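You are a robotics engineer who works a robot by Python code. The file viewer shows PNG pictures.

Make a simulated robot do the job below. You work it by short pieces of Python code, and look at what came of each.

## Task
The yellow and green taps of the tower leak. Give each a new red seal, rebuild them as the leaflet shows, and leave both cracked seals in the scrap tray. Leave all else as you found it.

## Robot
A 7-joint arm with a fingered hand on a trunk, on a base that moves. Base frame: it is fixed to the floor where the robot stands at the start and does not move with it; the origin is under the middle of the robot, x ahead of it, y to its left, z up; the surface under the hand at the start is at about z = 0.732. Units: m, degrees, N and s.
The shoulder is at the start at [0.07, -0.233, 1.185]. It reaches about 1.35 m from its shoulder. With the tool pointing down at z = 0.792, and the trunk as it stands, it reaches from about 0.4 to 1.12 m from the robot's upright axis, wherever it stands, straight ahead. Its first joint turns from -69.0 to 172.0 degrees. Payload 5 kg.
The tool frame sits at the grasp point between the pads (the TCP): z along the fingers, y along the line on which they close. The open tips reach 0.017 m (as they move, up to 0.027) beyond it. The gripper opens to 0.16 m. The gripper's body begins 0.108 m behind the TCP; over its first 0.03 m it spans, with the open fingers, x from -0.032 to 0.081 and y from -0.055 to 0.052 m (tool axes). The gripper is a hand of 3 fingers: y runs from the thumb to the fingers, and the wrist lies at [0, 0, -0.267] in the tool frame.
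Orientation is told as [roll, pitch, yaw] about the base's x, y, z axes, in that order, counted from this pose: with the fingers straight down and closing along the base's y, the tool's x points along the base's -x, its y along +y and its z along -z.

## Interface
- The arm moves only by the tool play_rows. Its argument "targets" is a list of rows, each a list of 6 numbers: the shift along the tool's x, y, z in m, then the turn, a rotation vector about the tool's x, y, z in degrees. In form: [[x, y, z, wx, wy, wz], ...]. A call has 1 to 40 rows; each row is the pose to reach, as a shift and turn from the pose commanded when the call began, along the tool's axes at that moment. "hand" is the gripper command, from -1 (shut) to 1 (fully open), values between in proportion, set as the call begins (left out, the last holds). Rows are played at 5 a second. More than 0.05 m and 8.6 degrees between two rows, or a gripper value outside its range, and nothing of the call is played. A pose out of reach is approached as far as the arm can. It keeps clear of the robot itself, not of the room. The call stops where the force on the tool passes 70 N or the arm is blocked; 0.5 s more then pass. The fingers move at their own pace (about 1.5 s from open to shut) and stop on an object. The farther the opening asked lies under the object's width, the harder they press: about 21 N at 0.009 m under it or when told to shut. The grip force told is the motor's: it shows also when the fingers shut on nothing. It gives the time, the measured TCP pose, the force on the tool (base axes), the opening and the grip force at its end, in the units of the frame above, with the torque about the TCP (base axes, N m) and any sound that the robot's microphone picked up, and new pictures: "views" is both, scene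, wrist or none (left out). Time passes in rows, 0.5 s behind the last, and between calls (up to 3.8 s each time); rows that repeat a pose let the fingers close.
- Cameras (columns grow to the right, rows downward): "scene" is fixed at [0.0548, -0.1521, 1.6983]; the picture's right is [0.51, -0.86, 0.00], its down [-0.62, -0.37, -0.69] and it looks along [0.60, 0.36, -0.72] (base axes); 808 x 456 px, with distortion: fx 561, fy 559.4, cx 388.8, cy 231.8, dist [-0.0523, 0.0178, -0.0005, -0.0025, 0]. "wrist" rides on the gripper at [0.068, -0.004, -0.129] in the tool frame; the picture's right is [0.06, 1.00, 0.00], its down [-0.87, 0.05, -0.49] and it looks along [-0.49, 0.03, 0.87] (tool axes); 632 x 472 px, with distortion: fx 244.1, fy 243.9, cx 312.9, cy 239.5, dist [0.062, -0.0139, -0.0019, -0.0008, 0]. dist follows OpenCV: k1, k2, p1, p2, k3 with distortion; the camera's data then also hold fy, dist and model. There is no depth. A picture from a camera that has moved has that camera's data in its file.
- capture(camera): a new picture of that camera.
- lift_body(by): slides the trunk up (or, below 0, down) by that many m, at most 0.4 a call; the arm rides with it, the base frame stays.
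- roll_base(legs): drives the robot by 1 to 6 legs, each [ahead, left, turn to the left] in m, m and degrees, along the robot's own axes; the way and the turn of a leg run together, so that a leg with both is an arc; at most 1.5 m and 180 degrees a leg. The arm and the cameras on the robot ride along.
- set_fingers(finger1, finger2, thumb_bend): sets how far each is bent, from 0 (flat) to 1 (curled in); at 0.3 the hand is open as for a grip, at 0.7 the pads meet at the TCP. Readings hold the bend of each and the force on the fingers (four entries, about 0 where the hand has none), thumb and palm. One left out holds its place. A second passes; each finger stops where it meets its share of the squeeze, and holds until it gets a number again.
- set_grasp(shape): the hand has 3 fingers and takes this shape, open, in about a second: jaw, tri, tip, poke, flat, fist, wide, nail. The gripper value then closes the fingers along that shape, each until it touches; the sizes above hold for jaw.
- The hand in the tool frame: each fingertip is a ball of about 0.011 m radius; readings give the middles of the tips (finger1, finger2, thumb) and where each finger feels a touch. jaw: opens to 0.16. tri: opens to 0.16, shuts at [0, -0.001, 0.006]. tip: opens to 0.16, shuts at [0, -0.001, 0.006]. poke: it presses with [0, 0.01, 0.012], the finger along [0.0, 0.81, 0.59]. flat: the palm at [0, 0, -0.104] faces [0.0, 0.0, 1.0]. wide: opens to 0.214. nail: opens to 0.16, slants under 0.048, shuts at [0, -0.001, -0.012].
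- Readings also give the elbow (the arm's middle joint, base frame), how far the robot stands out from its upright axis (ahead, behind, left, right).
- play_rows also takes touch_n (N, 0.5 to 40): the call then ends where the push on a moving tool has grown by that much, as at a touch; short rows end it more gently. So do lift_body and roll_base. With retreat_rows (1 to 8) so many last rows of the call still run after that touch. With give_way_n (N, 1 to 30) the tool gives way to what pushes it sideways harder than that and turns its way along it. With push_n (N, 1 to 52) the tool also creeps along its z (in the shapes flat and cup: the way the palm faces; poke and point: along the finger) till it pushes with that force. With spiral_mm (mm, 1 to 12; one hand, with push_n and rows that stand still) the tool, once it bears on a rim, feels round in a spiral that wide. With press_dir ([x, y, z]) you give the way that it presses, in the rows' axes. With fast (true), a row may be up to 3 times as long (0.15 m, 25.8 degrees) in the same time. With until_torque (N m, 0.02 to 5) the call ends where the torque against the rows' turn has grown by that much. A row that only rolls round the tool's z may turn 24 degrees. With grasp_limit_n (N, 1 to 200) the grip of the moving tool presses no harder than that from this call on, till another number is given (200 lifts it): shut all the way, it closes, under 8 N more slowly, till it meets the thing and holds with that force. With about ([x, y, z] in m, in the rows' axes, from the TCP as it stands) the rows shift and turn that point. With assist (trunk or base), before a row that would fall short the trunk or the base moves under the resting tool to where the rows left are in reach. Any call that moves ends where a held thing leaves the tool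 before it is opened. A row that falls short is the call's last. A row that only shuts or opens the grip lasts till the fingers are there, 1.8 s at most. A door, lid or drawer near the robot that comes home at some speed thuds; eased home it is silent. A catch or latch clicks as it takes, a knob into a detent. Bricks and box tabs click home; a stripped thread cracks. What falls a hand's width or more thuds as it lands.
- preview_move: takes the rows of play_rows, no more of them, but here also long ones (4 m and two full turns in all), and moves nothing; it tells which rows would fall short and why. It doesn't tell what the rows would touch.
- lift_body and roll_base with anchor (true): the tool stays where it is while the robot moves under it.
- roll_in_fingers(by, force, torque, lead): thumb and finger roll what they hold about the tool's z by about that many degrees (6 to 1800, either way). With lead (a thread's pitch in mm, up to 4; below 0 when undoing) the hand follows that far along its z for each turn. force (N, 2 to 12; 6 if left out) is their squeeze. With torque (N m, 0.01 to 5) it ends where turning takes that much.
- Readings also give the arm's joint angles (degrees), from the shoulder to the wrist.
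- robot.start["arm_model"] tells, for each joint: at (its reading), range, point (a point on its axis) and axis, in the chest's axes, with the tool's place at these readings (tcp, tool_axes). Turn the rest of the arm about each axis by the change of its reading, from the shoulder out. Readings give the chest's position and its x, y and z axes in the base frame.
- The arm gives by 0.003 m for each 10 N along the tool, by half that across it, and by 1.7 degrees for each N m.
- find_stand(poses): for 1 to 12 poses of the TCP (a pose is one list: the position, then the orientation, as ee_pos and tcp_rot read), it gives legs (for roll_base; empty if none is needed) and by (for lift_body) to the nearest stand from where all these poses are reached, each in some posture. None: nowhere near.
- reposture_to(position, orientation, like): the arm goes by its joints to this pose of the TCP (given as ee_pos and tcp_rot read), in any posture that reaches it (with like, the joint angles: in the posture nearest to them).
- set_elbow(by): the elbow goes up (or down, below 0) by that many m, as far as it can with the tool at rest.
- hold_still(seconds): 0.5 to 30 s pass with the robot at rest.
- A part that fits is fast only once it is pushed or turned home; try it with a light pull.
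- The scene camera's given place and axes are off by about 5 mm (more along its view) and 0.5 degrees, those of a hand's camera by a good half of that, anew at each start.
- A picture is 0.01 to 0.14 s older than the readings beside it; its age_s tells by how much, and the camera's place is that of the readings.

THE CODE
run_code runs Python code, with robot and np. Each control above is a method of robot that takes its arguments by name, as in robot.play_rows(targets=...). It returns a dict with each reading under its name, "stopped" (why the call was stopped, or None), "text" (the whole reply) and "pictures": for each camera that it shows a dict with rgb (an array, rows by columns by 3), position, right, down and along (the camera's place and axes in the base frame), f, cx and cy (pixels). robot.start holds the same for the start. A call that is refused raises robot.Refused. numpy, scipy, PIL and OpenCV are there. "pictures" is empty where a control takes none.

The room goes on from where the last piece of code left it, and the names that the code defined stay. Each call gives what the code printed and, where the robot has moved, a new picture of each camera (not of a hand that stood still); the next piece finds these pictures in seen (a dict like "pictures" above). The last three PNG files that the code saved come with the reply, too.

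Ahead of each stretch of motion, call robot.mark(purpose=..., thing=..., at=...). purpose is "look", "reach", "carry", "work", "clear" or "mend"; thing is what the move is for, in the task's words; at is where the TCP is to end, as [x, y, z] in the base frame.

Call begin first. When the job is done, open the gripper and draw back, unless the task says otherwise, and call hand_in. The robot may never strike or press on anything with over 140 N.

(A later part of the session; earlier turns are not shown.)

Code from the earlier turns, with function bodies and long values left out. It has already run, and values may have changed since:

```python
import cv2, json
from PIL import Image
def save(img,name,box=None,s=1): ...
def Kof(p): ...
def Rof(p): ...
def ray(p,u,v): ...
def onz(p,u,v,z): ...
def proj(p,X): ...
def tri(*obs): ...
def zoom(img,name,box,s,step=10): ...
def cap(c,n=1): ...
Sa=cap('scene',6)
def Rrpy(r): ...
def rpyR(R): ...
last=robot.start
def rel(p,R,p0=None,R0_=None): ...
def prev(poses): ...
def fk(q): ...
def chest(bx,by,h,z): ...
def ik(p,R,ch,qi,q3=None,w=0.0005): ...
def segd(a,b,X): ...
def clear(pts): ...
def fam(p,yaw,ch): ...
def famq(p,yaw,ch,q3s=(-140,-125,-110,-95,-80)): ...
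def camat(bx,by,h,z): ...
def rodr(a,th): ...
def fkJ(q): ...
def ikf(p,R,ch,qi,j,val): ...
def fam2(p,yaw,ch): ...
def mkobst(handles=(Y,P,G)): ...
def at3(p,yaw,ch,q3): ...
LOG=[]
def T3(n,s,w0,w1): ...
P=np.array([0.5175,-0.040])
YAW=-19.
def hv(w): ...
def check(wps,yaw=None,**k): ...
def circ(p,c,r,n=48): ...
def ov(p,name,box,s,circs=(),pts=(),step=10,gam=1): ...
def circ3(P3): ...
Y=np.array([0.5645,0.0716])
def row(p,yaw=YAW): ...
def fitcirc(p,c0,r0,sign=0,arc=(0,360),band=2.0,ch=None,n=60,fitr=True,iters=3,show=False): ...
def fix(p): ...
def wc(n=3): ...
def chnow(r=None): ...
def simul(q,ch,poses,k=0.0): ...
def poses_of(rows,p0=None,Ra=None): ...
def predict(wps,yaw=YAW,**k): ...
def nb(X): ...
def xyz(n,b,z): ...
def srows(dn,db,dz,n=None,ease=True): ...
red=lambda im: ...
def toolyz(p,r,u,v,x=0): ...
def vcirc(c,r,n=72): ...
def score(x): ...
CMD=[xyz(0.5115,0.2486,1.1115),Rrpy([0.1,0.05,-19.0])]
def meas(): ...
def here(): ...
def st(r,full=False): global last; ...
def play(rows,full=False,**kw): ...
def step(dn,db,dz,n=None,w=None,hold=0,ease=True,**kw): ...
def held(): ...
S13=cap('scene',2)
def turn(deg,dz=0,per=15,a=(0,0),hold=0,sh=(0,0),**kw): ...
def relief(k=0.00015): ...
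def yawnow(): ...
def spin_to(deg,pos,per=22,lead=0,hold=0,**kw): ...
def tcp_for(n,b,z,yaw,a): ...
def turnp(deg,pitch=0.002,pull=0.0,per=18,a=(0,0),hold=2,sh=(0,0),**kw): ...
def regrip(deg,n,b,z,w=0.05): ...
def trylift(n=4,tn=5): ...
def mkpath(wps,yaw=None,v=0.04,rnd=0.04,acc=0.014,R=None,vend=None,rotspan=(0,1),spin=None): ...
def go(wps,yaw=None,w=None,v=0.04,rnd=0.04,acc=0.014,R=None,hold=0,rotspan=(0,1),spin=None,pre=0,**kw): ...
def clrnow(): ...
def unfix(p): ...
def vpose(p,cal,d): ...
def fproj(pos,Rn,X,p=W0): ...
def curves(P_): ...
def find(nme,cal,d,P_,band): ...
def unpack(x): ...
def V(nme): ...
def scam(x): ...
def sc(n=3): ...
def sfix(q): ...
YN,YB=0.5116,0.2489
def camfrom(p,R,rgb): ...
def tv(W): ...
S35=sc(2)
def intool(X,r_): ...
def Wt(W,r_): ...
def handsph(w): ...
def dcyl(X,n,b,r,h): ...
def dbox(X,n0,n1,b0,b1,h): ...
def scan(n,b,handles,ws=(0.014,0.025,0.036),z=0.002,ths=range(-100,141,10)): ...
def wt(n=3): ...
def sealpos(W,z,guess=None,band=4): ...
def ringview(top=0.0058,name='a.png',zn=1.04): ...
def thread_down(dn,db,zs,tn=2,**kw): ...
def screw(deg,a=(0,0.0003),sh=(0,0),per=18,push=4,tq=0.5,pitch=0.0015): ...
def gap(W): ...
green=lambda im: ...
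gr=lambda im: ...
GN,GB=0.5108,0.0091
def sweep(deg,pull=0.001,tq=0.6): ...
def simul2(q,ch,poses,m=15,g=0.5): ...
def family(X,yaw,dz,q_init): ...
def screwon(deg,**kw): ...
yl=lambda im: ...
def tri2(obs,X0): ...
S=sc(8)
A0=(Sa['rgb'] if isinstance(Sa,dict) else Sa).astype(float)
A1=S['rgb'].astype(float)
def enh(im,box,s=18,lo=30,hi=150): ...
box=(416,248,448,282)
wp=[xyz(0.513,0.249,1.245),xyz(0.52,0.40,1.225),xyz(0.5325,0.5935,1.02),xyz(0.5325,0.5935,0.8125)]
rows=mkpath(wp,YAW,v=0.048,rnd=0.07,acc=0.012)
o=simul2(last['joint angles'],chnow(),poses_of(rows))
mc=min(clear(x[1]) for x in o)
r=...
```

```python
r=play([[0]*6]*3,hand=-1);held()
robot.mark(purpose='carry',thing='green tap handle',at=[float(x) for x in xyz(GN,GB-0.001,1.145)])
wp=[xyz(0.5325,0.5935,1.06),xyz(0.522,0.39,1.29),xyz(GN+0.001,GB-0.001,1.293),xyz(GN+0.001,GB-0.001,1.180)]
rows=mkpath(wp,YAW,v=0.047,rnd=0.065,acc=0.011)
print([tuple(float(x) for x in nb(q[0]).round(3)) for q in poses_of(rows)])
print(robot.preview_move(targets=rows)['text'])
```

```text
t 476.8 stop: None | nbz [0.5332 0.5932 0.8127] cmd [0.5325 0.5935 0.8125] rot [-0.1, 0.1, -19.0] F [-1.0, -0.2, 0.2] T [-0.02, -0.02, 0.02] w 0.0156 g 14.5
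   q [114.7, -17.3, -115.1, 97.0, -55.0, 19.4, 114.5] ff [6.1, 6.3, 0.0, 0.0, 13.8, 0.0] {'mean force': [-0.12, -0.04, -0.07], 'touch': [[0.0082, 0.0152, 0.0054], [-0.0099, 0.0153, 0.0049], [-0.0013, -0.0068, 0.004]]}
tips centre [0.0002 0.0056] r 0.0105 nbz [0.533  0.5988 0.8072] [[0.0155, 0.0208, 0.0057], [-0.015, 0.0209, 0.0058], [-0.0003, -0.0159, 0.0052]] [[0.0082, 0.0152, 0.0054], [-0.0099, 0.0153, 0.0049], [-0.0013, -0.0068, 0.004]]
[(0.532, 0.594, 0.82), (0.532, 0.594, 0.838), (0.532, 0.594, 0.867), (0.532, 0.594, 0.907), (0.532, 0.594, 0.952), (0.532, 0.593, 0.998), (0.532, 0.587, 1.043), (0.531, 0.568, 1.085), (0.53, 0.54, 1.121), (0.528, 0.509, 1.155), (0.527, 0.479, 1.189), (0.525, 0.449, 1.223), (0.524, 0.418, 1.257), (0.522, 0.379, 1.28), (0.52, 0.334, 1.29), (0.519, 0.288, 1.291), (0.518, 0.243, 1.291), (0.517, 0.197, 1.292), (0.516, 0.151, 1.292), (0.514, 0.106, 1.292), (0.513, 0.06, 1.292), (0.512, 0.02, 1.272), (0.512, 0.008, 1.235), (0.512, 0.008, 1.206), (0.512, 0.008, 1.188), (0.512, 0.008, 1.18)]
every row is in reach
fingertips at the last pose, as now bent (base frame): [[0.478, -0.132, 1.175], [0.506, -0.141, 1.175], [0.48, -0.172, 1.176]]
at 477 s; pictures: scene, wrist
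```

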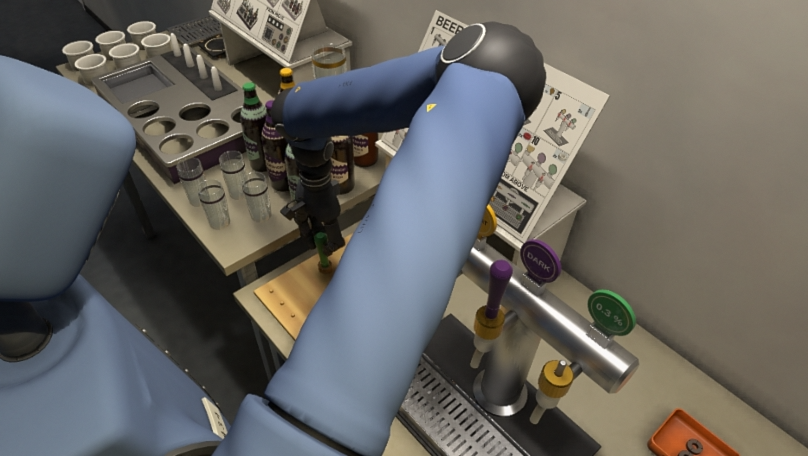

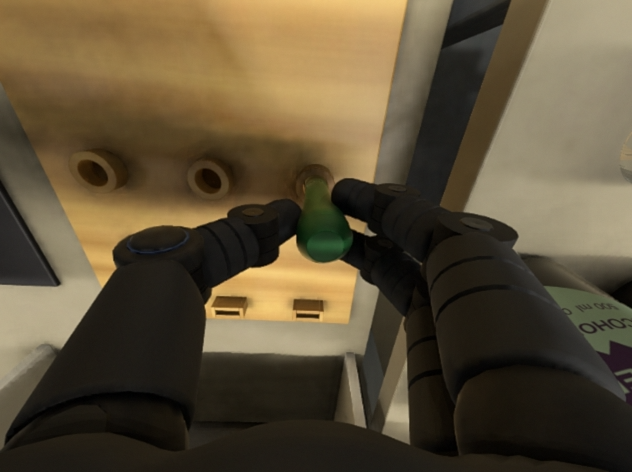

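```python
r=play(rows+[rows[-1]]);held()
W=wt(3);p,R=meas();S=sc(4)
fo=p+R@np.array([0,0.002,0.078]);tp=p+R@np.array([0,0.0065,-0.027])
ov(W,'a.png',(275,145,365,275),8,[(fo,0.009),(xyz(GN,GB,1.063),0.0187),(tp,0.009),(xyz(GN,GB,1.063),0.005)],gam=0.7)
ov(S,'b.png',(530,290,620,400),9,[(fo,0.009),(xyz(GN,GB,1.063),0.0187),(tp,0.009),(xyz(GN,GB,1.089),0.005)],gam=0.7)
```

```text
t 483.3 stop: None | nbz [0.512  0.0071 1.1816] cmd [0.5118 0.0081 1.18  ] rot [-0.1, 0.1, -19.0] F [0.0, -0.8, -1.3] T [-0.02, 0.01, 0.0] w 0.0155 g 14.7
   q [156.0, 42.5, -124.8, 127.2, -74.9, 44.4, 75.2] ff [8.1, 8.6, 0.1, 0.0, 13.9, 0.0] {'touch': [[0.0087, 0.0141, 0.0054], [-0.01, 0.0155, 0.0052], [-0.0015, -0.0089, 0.0033]]}
tips centre [-0.0002  0.0047] r 0.0100 nbz [0.5122 0.0118 1.1761] [[0.0154, 0.0188, 0.0062], [-0.0147, 0.0199, 0.0067], [0.0002, -0.0163, 0.0035]] [[0.0087, 0.0141, 0.0054], [-0.01, 0.0155, 0.0052], [-0.0015, -0.0089, 0.0033]]
at 483 s; pictures: scene, wrist, a.png, b.png
```

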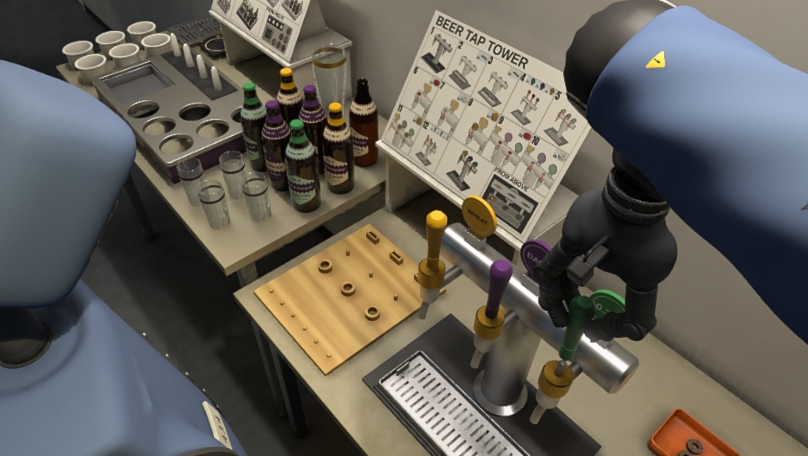

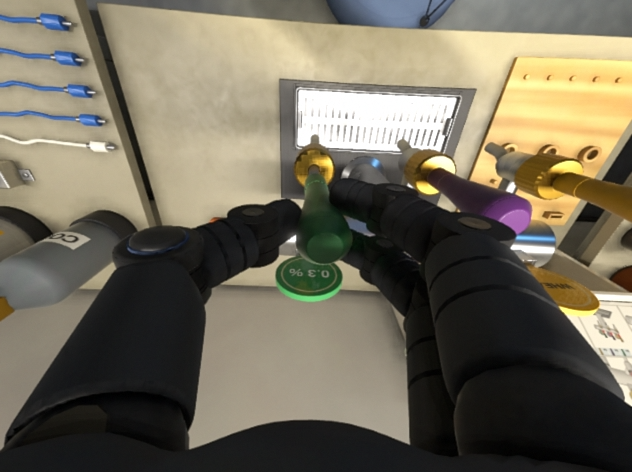

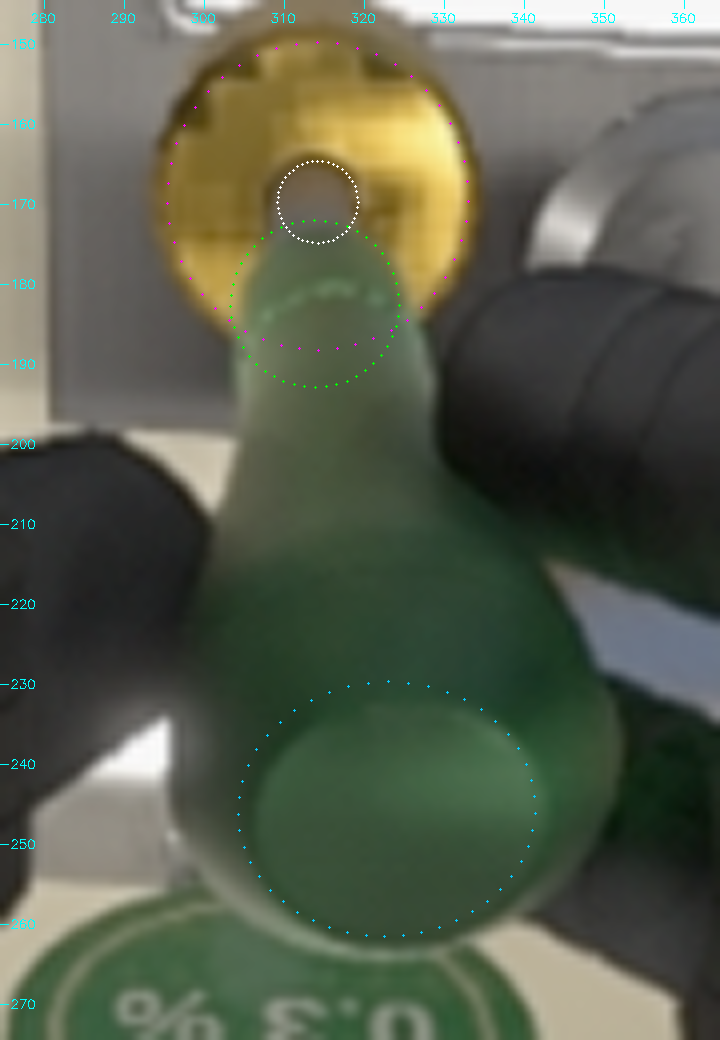

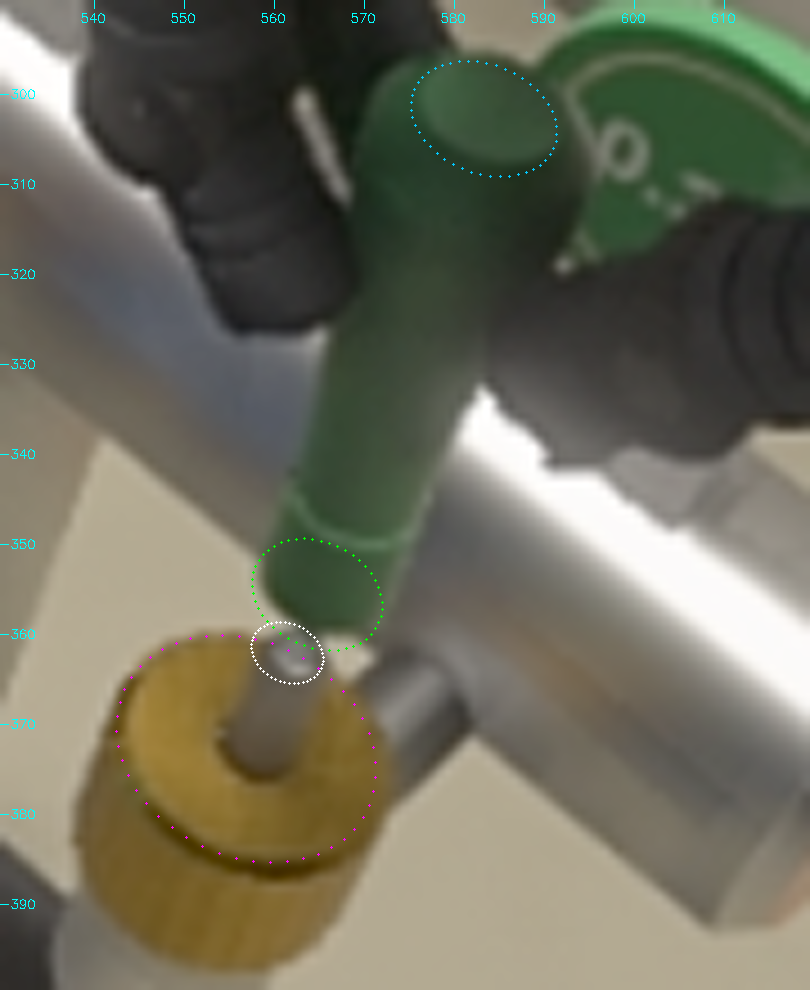

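```python
fo=p+R@np.array([-0.0005,0.003,0.077])
cw,_,e=fitcirc(W,fo,0.009,ch=gr,sign=-1,arc=((95,150),(210,265)),band=2,fitr=False);print('wrist',nb(cw),e)
cs_,_,e=fitcirc(S,fo,0.009,ch=gr,sign=-1,arc=(90,250),band=2,fitr=False);print('scene',nb(cs_),e)
X,f=tri2([(W,proj(W,cw)[0]),(S,proj(S,cs_)[0])],fo);print('foot',nb(X),f,R.T@(X-p))
cb,_,e=fitcirc(W,xyz(GN,GB,1.063),0.0187,arc=(80,280),band=1.5,fitr=False);print('bonnet wrist',nb(cb),e)
ct,rt,e=fitcirc(W,p+R@np.array([-0.0005,0.0073,-0.027]),0.0088,band=2);print('top',R.T@(ct-p),rt,e)
ov(W,'a.png',(285,145,345,205),14,[(X,0.009),(cb,0.0187)],gam=0.7)
ov(S,'b.png',(540,335,590,390),16,[(X,0.009),(cb+[0,0,0.026],0.005)],gam=0.7)
```

```text
wrist [0.5124 0.0101 1.1046] 0.41631336455262885
scene [0.5109 0.0094 1.1046] 0.5989564030596938
foot [0.5135 0.0102 1.1008] [ 0.0412 -0.0196  0.0627  0.0119] [-0.0017  0.0033  0.0808]
bonnet wrist [0.5102 0.0085 1.063 ] 0.3945689240558334
top [-0.0011  0.0074 -0.027 ] 0.009019317461312714 0.1452150268844161
at 483 s; pictures: a.png, b.png
```

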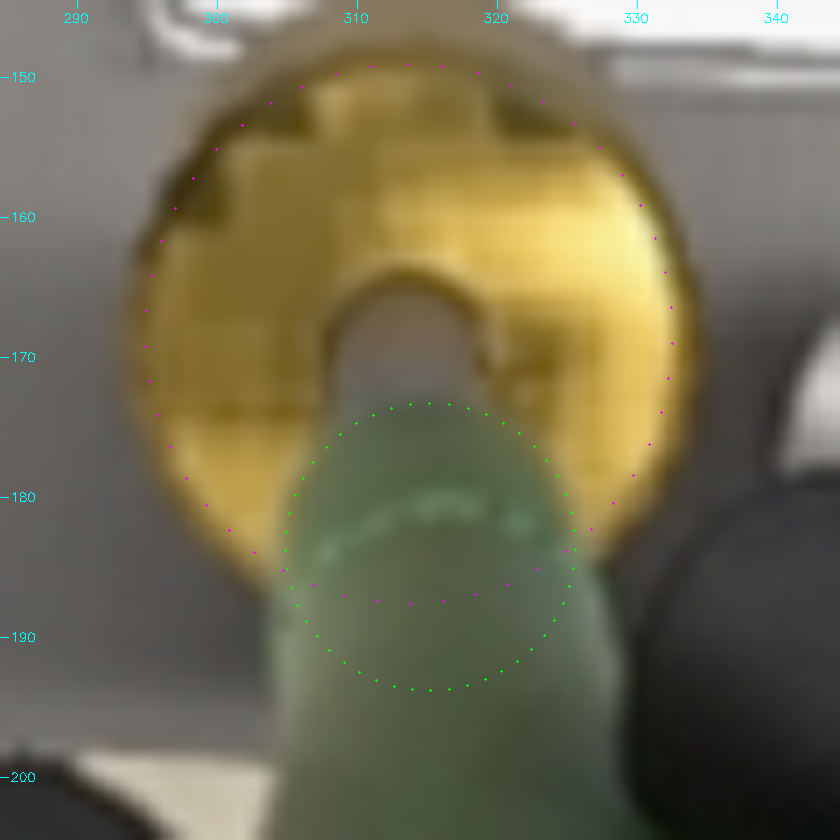

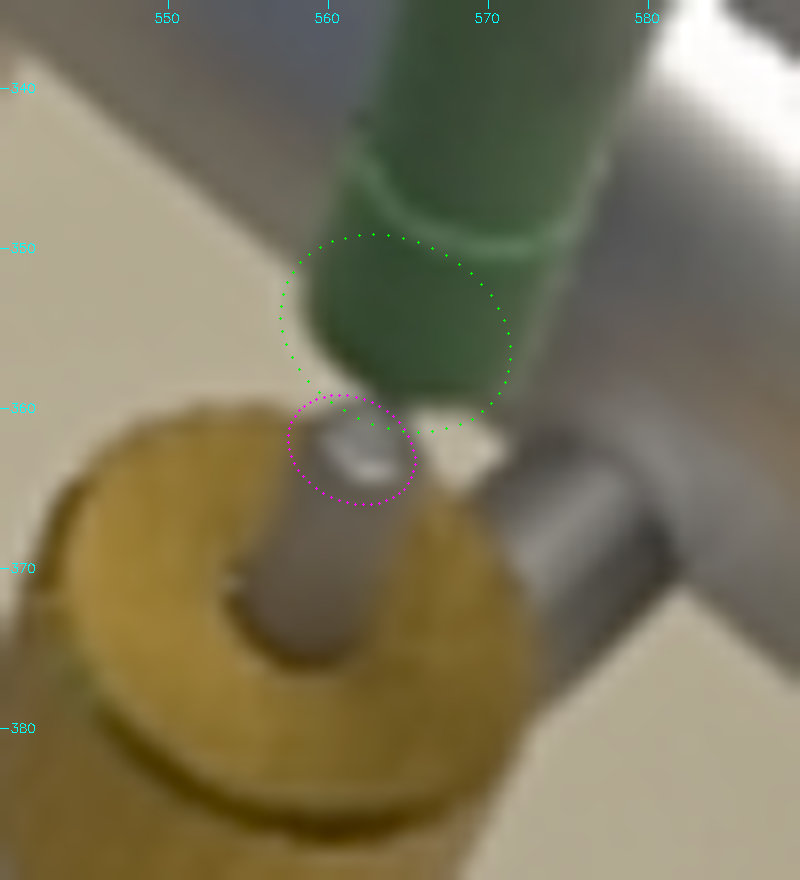

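```python
Rc=here()[1]
zs=[0.002,0.005,0.008,0.011,0.013,0.015,0.017,0.019,0.021,0.024,0.027,0.030,0.032,0.034,0.036]
rows=[]
for i,z in enumerate(zs):
    f=min(1,(i+1)/3)
    rows.append([*(Rc.T@xyz(-0.0014*f,(-0.002-0.0031)*f,-z)),-2.3*f,0,0])
r=play(rows,touch_n=4);print(r.get('heard'));held()
W=wt(3);p,R=meas();S=sc(4)
ov(W,'a.png',(275,145,365,275),7,[(xyz(GN,GB,1.063),0.0187)],gam=0.7)
ov(S,'b.png',(530,300,620,410),8,[(xyz(GN,GB,1.063),0.0187)],gam=0.7)
ov(dict(S,rgb=A0.astype(np.uint8)),'c.png',(530,300,620,410),8,[(xyz(GN,GB,1.063),0.0187)],gam=0.7)
```

```text
t 486.6 stop: None | nbz [0.5091 0.0031 1.1447] cmd [0.5104 0.003  1.144 ] rot [2.0, 0.0, -19.2] F [0.9, 0.1, 0.5] T [-0.01, -0.02, 0.01] w 0.0155 g 14.6
   q [153.3, 45.8, -124.7, 130.0, -72.8, 40.9, 77.2] ff [8.2, 8.9, 0.0, 0.0, 13.7, 0.0] {'touch': [[0.0092, 0.0143, 0.005], [-0.01, 0.0152, 0.0043], [0.0001, -0.008, 0.0036]]}
None
tips centre [-0.0002  0.0047] r 0.0100 nbz [0.5093 0.008  1.1394] [[0.0154, 0.0188, 0.0062], [-0.0147, 0.0199, 0.0067], [0.0002, -0.0163, 0.0035]] [[0.0092, 0.0143, 0.005], [-0.01, 0.0152, 0.0043], [0.0001, -0.008, 0.0036]]
at 487 s; pictures: scene, wrist, a.png, b.png, c.png
```

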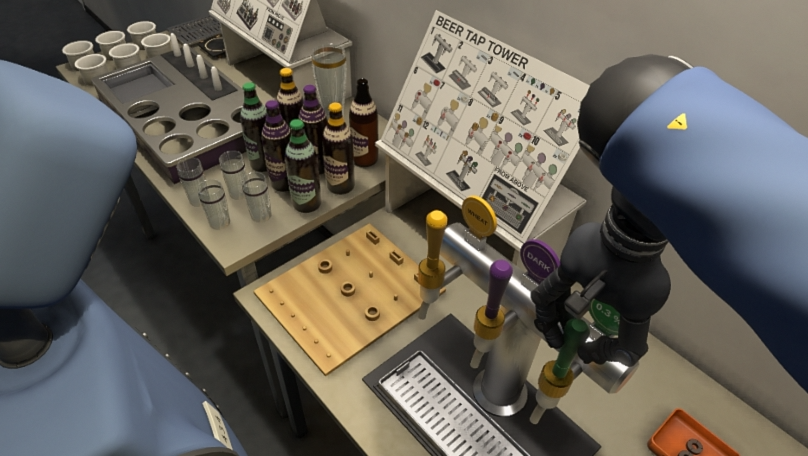

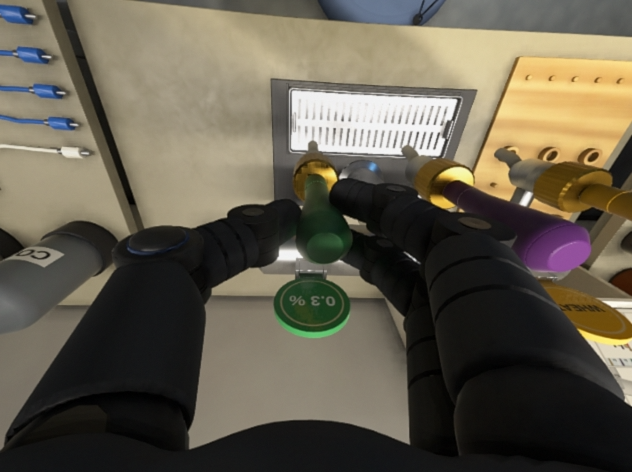

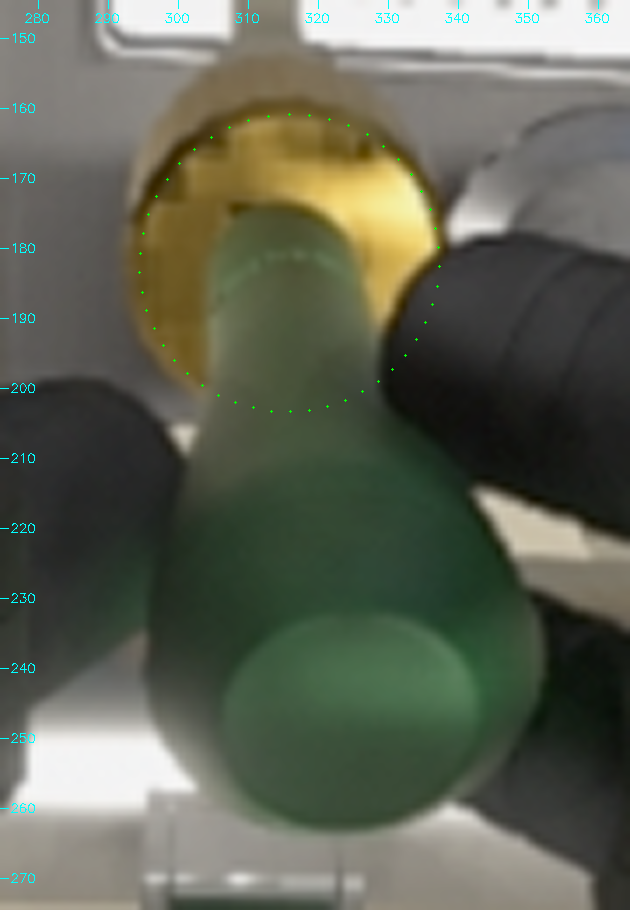

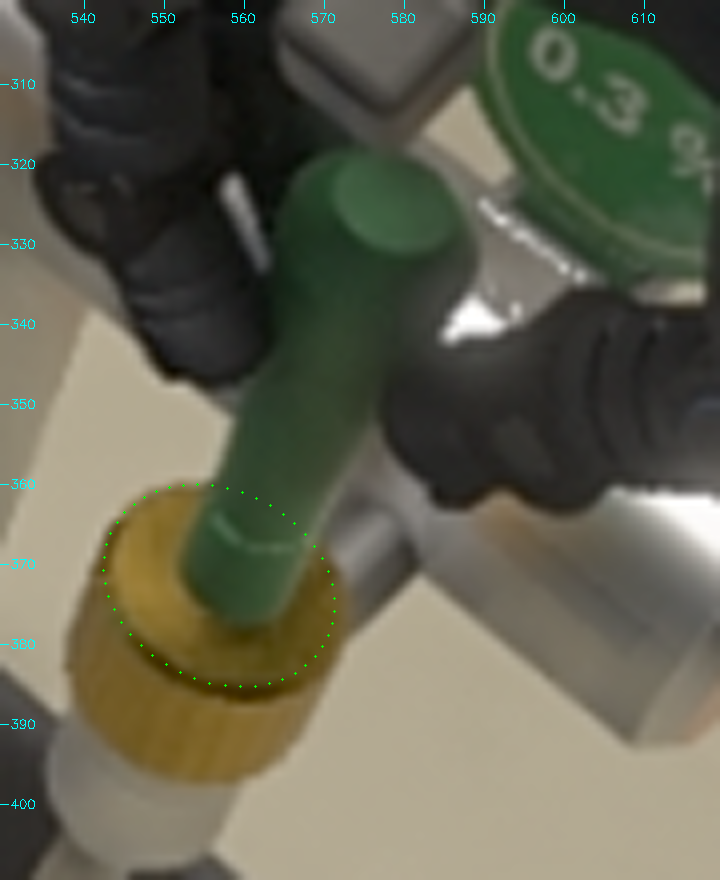

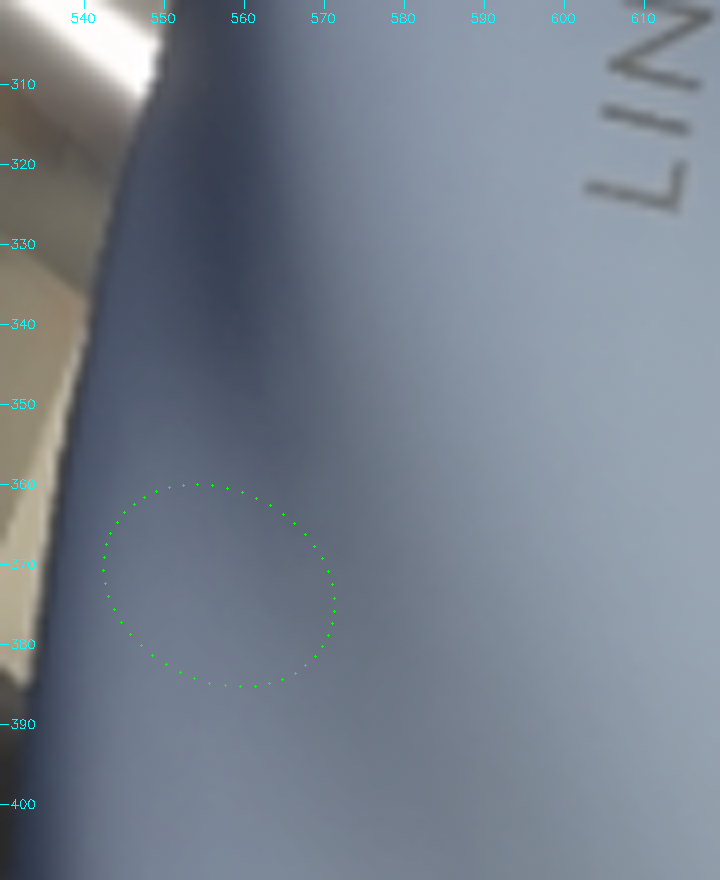

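```python
robot.mark(purpose='work',thing='green tap handle',at=[float(x) for x in xyz(0.5104,0.003,1.142)])
r=thread_down(0.0003,0.0003,[0.001,0.002,0.003,0.004,0.005,0.006,0.007,0.008,0.009,0.010],tn=12)
print(r.get('heard'));held()
if r.get('heard') and 'snap' in r.get('heard'):
    dz=float(meas()[0][2]+0.0012-CMD[0][2]);print(dz)
    R=here()[1]
    r=play([[*(R.T@xyz(0,0,dz*f)),0,0,0] for f in (0.5,1,1,1)]);print(r.get('heard'),r.get('mean force'))
```

```text
t 488.7 stop: stopped in row 8: the force on the tool changed by as much as was asked; the commanded pose now lies on the row's line, as far along as the tool got | nbz [0.5087 0.0034 1.1432] cmd [0.5105 0.0031 1.1436] rot [2.0, 0.0, -19.2] F [0.9, -0.3, 2.5] T [-0.03, -0.03, 0.01] w 0.0165 g 20.6
   q [153.0, 45.8, -124.4, 130.1, -72.9, 40.7, 77.4] ff [11.3, 12.3, 0.0, 0.0, 21.1, 0.0] {'touch': [[0.0084, 0.0142, 0.0049], [-0.0099, 0.0139, 0.0054], [-0.0019, -0.0078, 0.0038]], 'heard': 'snap'}
snap
tips centre [-0.0002  0.0049] r 0.0098 nbz [0.509  0.0085 1.1379] [[0.0151, 0.019, 0.0049], [-0.0147, 0.0199, 0.0067], [-0.0005, -0.0159, 0.0047]] [[0.0084, 0.0142, 0.0049], [-0.0099, 0.0139, 0.0054], [-0.0019, -0.0078, 0.0038]]
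0.0007500000000004725
t 490.0 stop: None | nbz [0.5094 0.0026 1.1433] cmd [0.5105 0.0031 1.1444] rot [2.0, 0.0, -19.2] F [-0.9, 0.2, 2.0] T [-0.03, 0.01, -0.01] w 0.0152 g 15.7
   q [153.0, 45.8, -124.4, 130.0, -73.0, 40.8, 77.3] ff [10.8, 11.5, 0.0, 0.0, 18.7, 0.0] {'mean force': [-0.16, -0.19, 2.22], 'touch': [[0.0085, 0.0132, 0.0049], [-0.01, 0.0138, 0.0046], [-0.0015, -0.008, 0.0044]]}
None [-0.16, -0.19, 2.22]
at 490 s; pictures: scene, wrist
```

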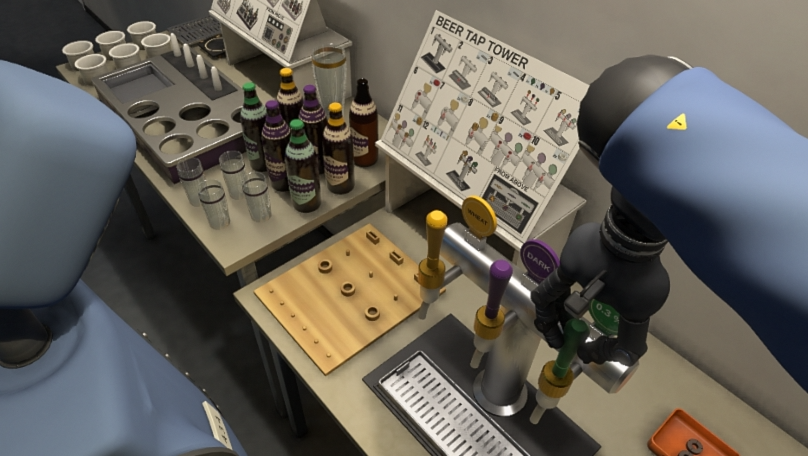

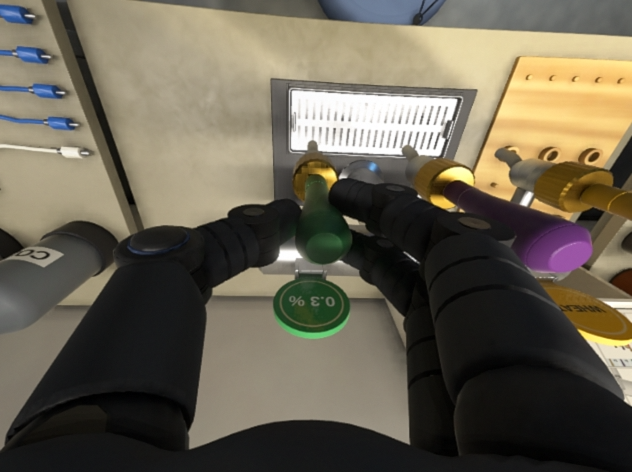

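```python
R=here()[1]
r=play([[*(R.T@xyz(0,0,0.0022*f)),0,0,0] for f in (0.5,1,1,1)]);print(r.get('heard'),r.get('mean force'))
```

```text
t 491.3 stop: None | nbz [0.5091 0.0033 1.1442] cmd [0.5105 0.0031 1.1466] rot [2.0, 0.0, -19.2] F [0.1, 0.0, -5.2] T [-0.03, 0.02, -0.01] w 0.0145 g 20.7
   q [153.1, 45.9, -124.4, 130.0, -73.1, 40.9, 77.2] ff [10.8, 11.6, 0.0, 0.0, 18.2, 0.0] {'mean force': [-0.01, 0.13, -3.92], 'touch': [[0.0089, 0.0143, 0.0049], [-0.01, 0.0155, 0.0055], [-0.0003, -0.0081, 0.0037]]}
None [-0.01, 0.13, -3.92]
at 491 s; pictures: scene, wrist
```

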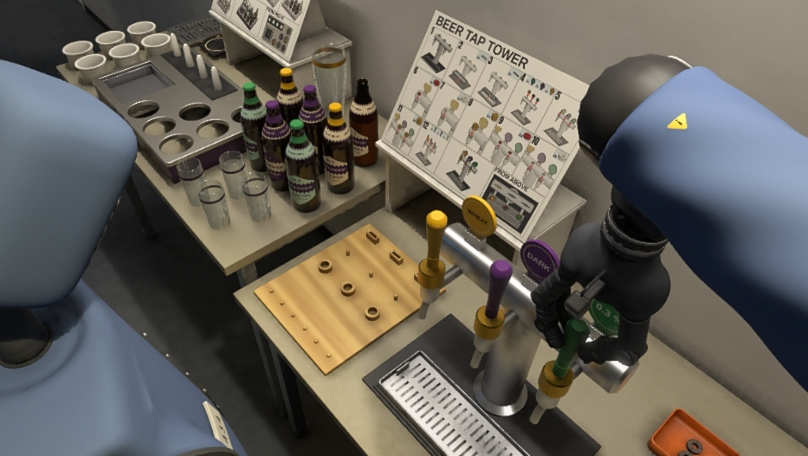

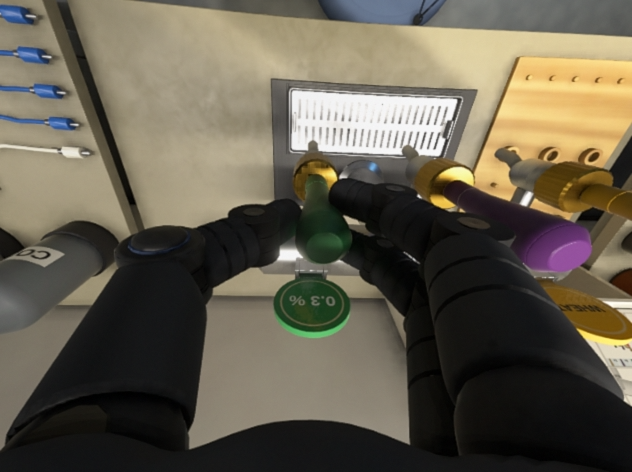

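```python
robot.mark(purpose='clear',thing='green tap handle',at=[float(x) for x in xyz(0.50,-0.13,1.29)])
wp=[xyz(0.5105,0.003,1.25),xyz(0.50,-0.13,1.29)]
rows=[[0]*6]*2+mkpath(wp,YAW,v=0.04,rnd=0.05,acc=0.012,rotspan=(0.4,1))
pv=robot.preview_move(targets=rows)['text'];print(pv)
if 'every row is in reach' in pv:
    r=play(rows,hand=hv(0.075));print(r.get('heard'))
    S=sc(6);W=wt(3)
    save(S['rgb'],'a.png',(360,170,760,456),3)
    save(W['rgb'],'b.png',None,2)
    print([ (k,type(globals()[k])) for k in ('S12','S13','S14','S2','S3','S7')])
    save(S13['rgb'] if isinstance(S13,dict) else S13,'c.png',(360,170,760,456),3)
```

```text
would fall short: row 9, 10, 11 (row 9: joint 1, 5 at its end (1 is at the shoulder); short by 0.022 m and 0.0 degrees; another posture of the arm reaches the last pose; with assist the robot looks for a place from which the rows are in reach)
fingertips at the last pose, as now bent (base frame): [[0.422, -0.26, 1.283], [0.45, -0.269, 1.282], [0.424, -0.299, 1.283]]
at 491 s; pictures: scene, wrist
```

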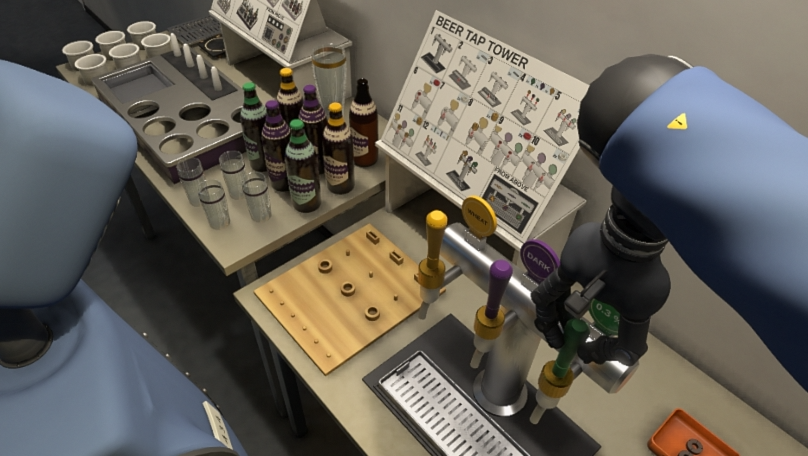

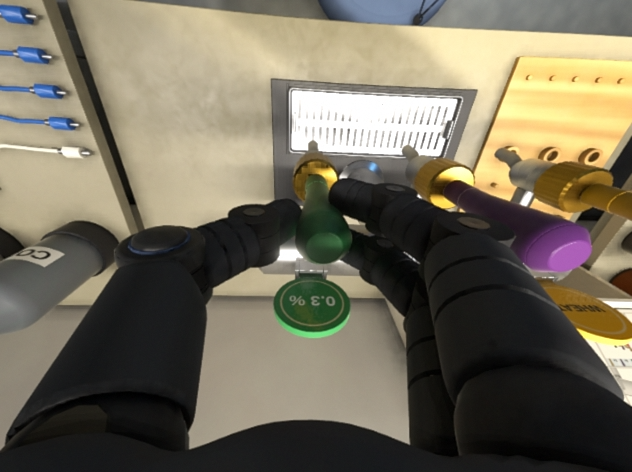

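```python
wp=[xyz(0.5105,0.003,1.24),xyz(0.53,0.01,1.33)]
robot.mark(purpose='clear',thing='green tap handle',at=[float(x) for x in wp[-1]])
rows=[[0]*6]*2+mkpath(wp,YAW,v=0.04,rnd=0.05,acc=0.012,rotspan=(0.4,1))
pv=robot.preview_move(targets=rows)['text'];print(pv)
if 'every row is in reach' in pv:
    r=play(rows,hand=hv(0.09));print(r.get('heard'))
    S=sc(6);W=wt(3)
    save(S['rgb'],'a.png',(360,170,760,456),3)
    save(W['rgb'],'b.png',None,2)
    save(S13['rgb'] if isinstance(S13,dict) else S13,'c.png',(360,170,760,456),3)
```

```text
every row is in reach
fingertips at the last pose, as now bent (base frame): [[0.495, -0.137, 1.323], [0.524, -0.146, 1.323], [0.498, -0.176, 1.324]]
t 495.1 stop: None | nbz [0.5288 0.0084 1.329 ] cmd [0.53 0.01 1.33] rot [0.1, 0.0, -19.2] F [1.2, -0.7, 0.8] T [0.01, -0.01, 0.0] w 0.0892 g 0.0
   q [166.8, 33.5, -131.4, 112.4, -81.9, 57.7, 58.5] ff [0.0, 0.1, 0.1, 0.0, 0.0, 0.0] 
None
at 495 s; pictures: scene, wrist, a.png, b.png, c.png
```

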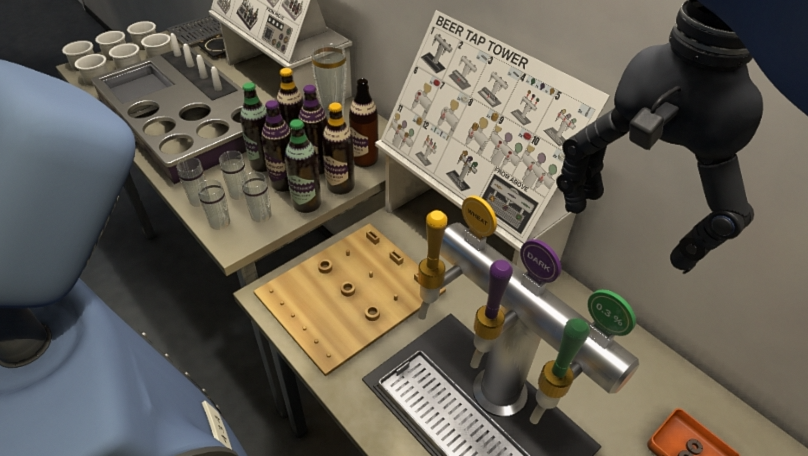

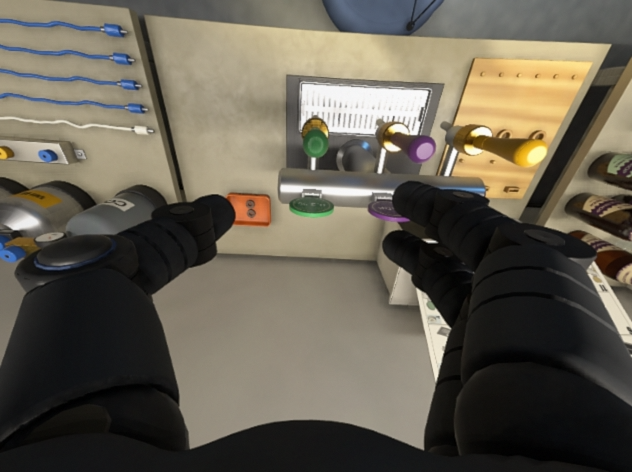

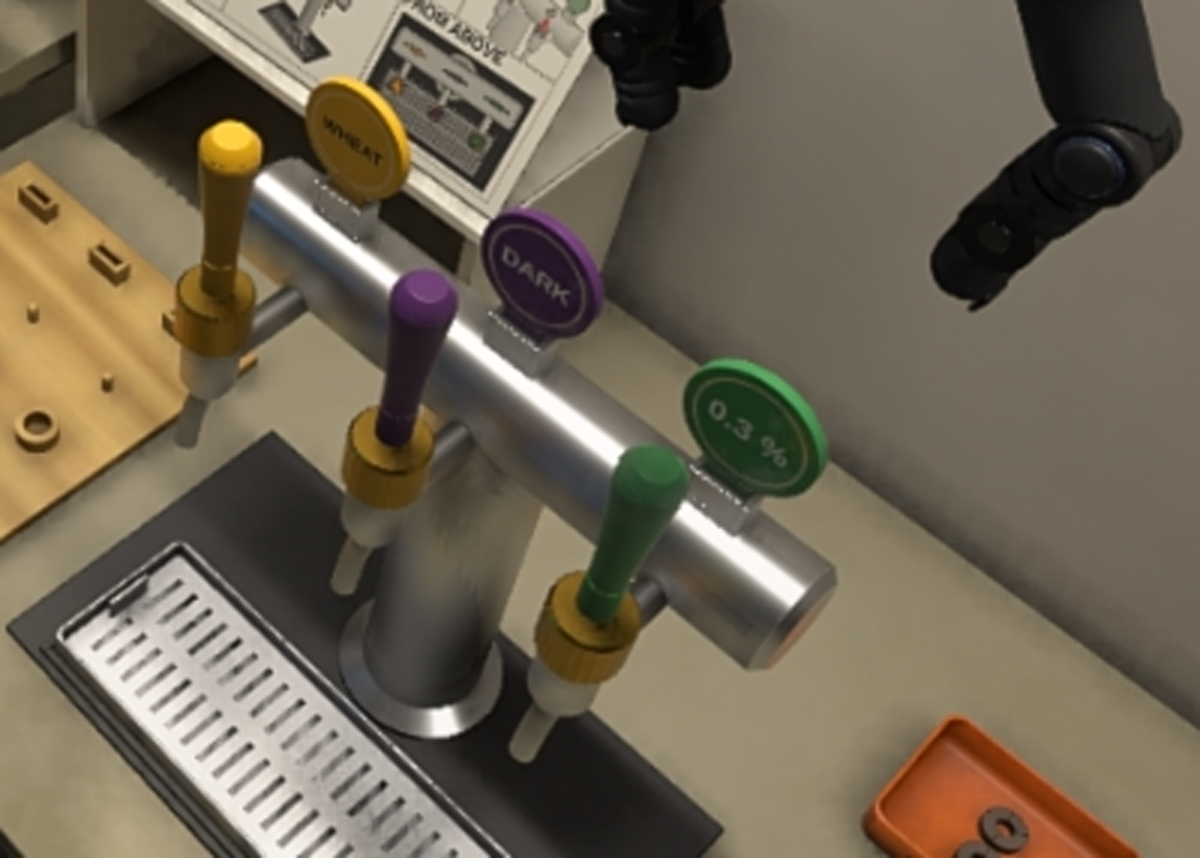

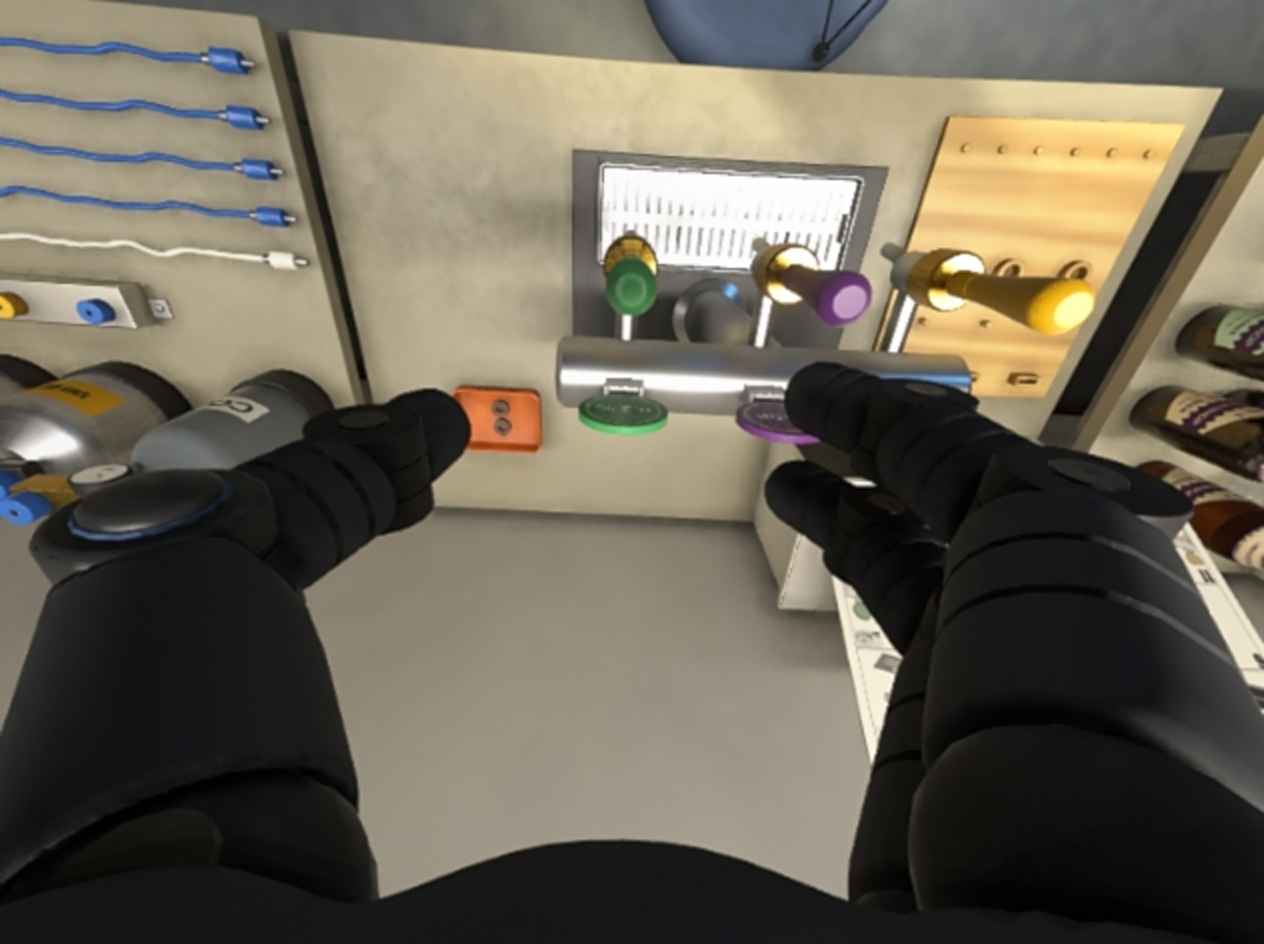

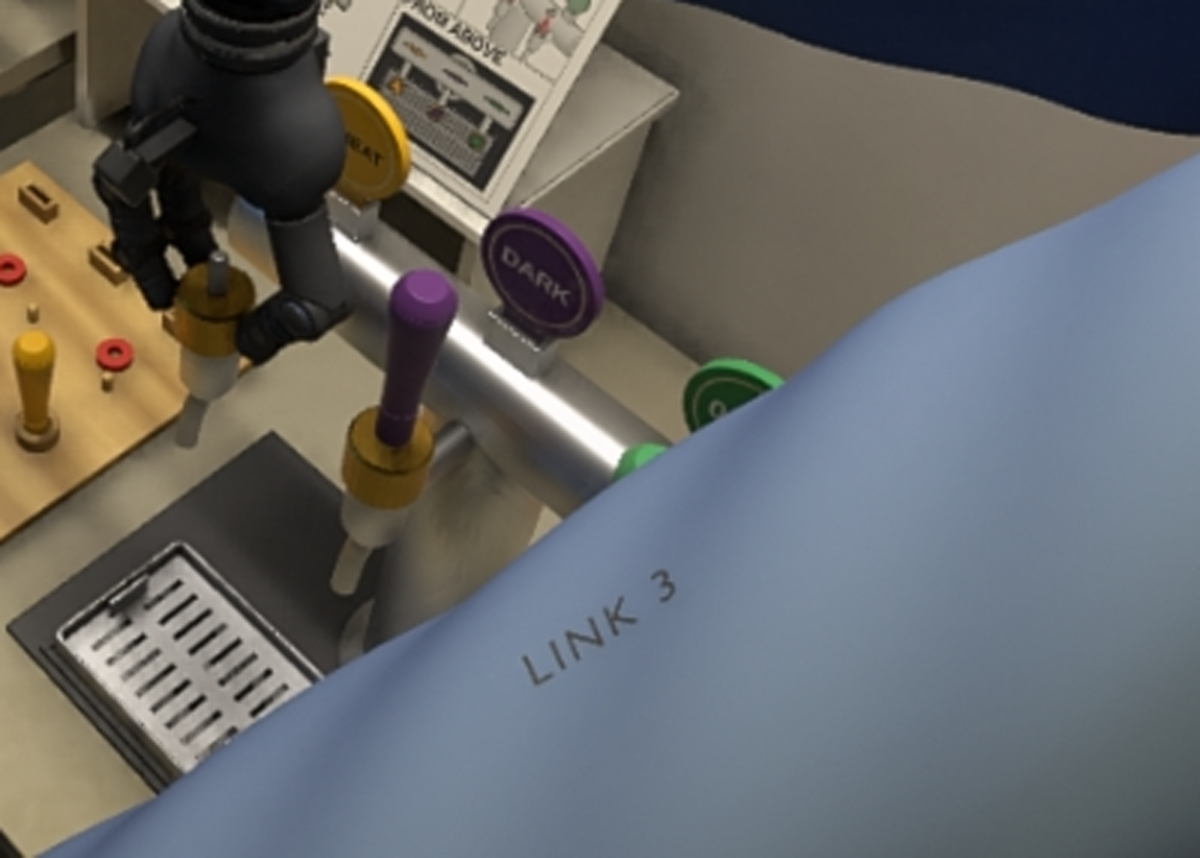

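```python
A1=sc(8)['rgb'].astype(float)
def rgb(x): return (x['rgb'] if isinstance(x,dict) else x).astype(float)
G0=rgb(S35)
by=(410,200,460,325);bg=(520,310,600,435)
Image.fromarray(np.hstack([enh(A0,by,6,10,220),enh(A1,by,6,10,220),enh(G0,bg,6,10,220),enh(A1,bg,6,10,220)])).save('a.png')
d=np.abs(cv2.GaussianBlur(A1,(0,0),0.8)-cv2.GaussianBlur(G0,(0,0),0.8)).max(-1)
d0=np.abs(cv2.GaussianBlur(A1,(0,0),0.8)-cv2.GaussianBlur(A0,(0,0),0.8)).max(-1)
Image.fromarray(np.clip(np.vstack([d,d0])*4,0,255).astype(np.uint8)).save('b.png')
print([ (r_['time'],r_['heard']) for r_ in LOG if r_.get('heard')])
```

```text
[(14.9, 'pop'), (236.7, 'pop'), (466.6, 'snap'), (488.7, 'snap')]
at 495 s; pictures: a.png, b.png
```

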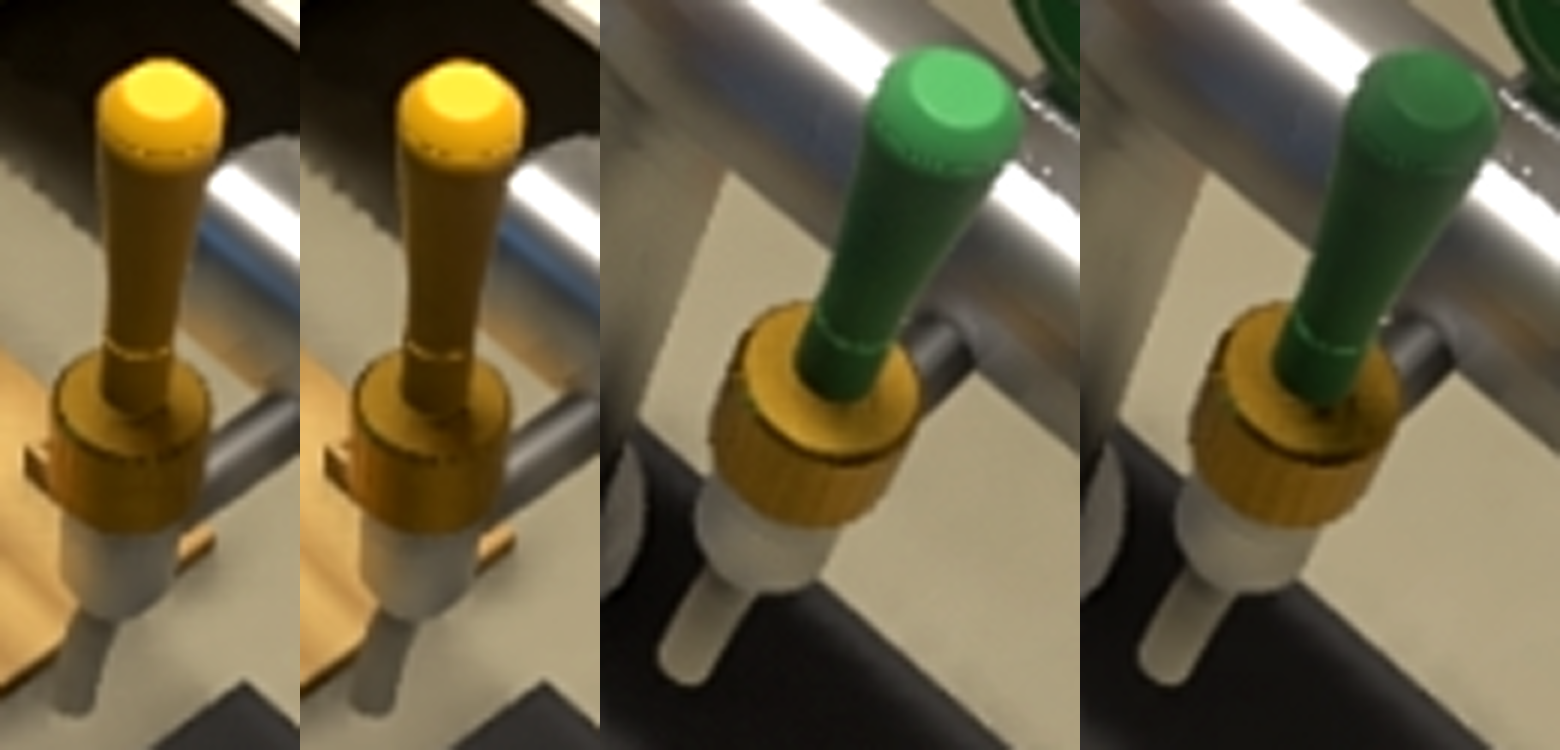

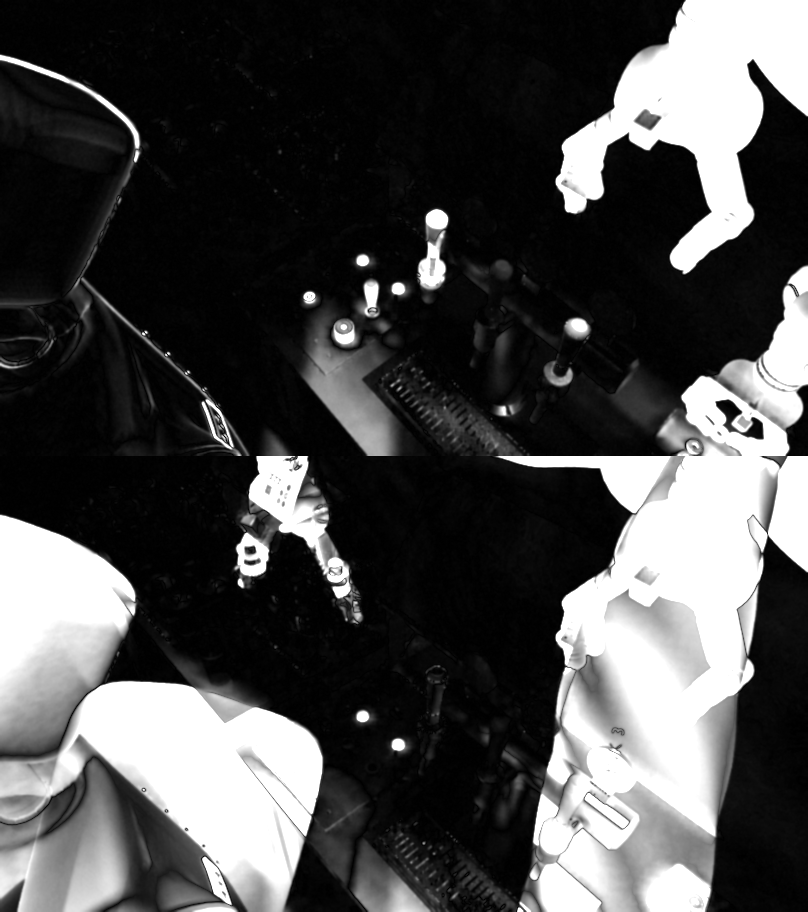

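Request:
hand_in()

```text
Handed in.
```

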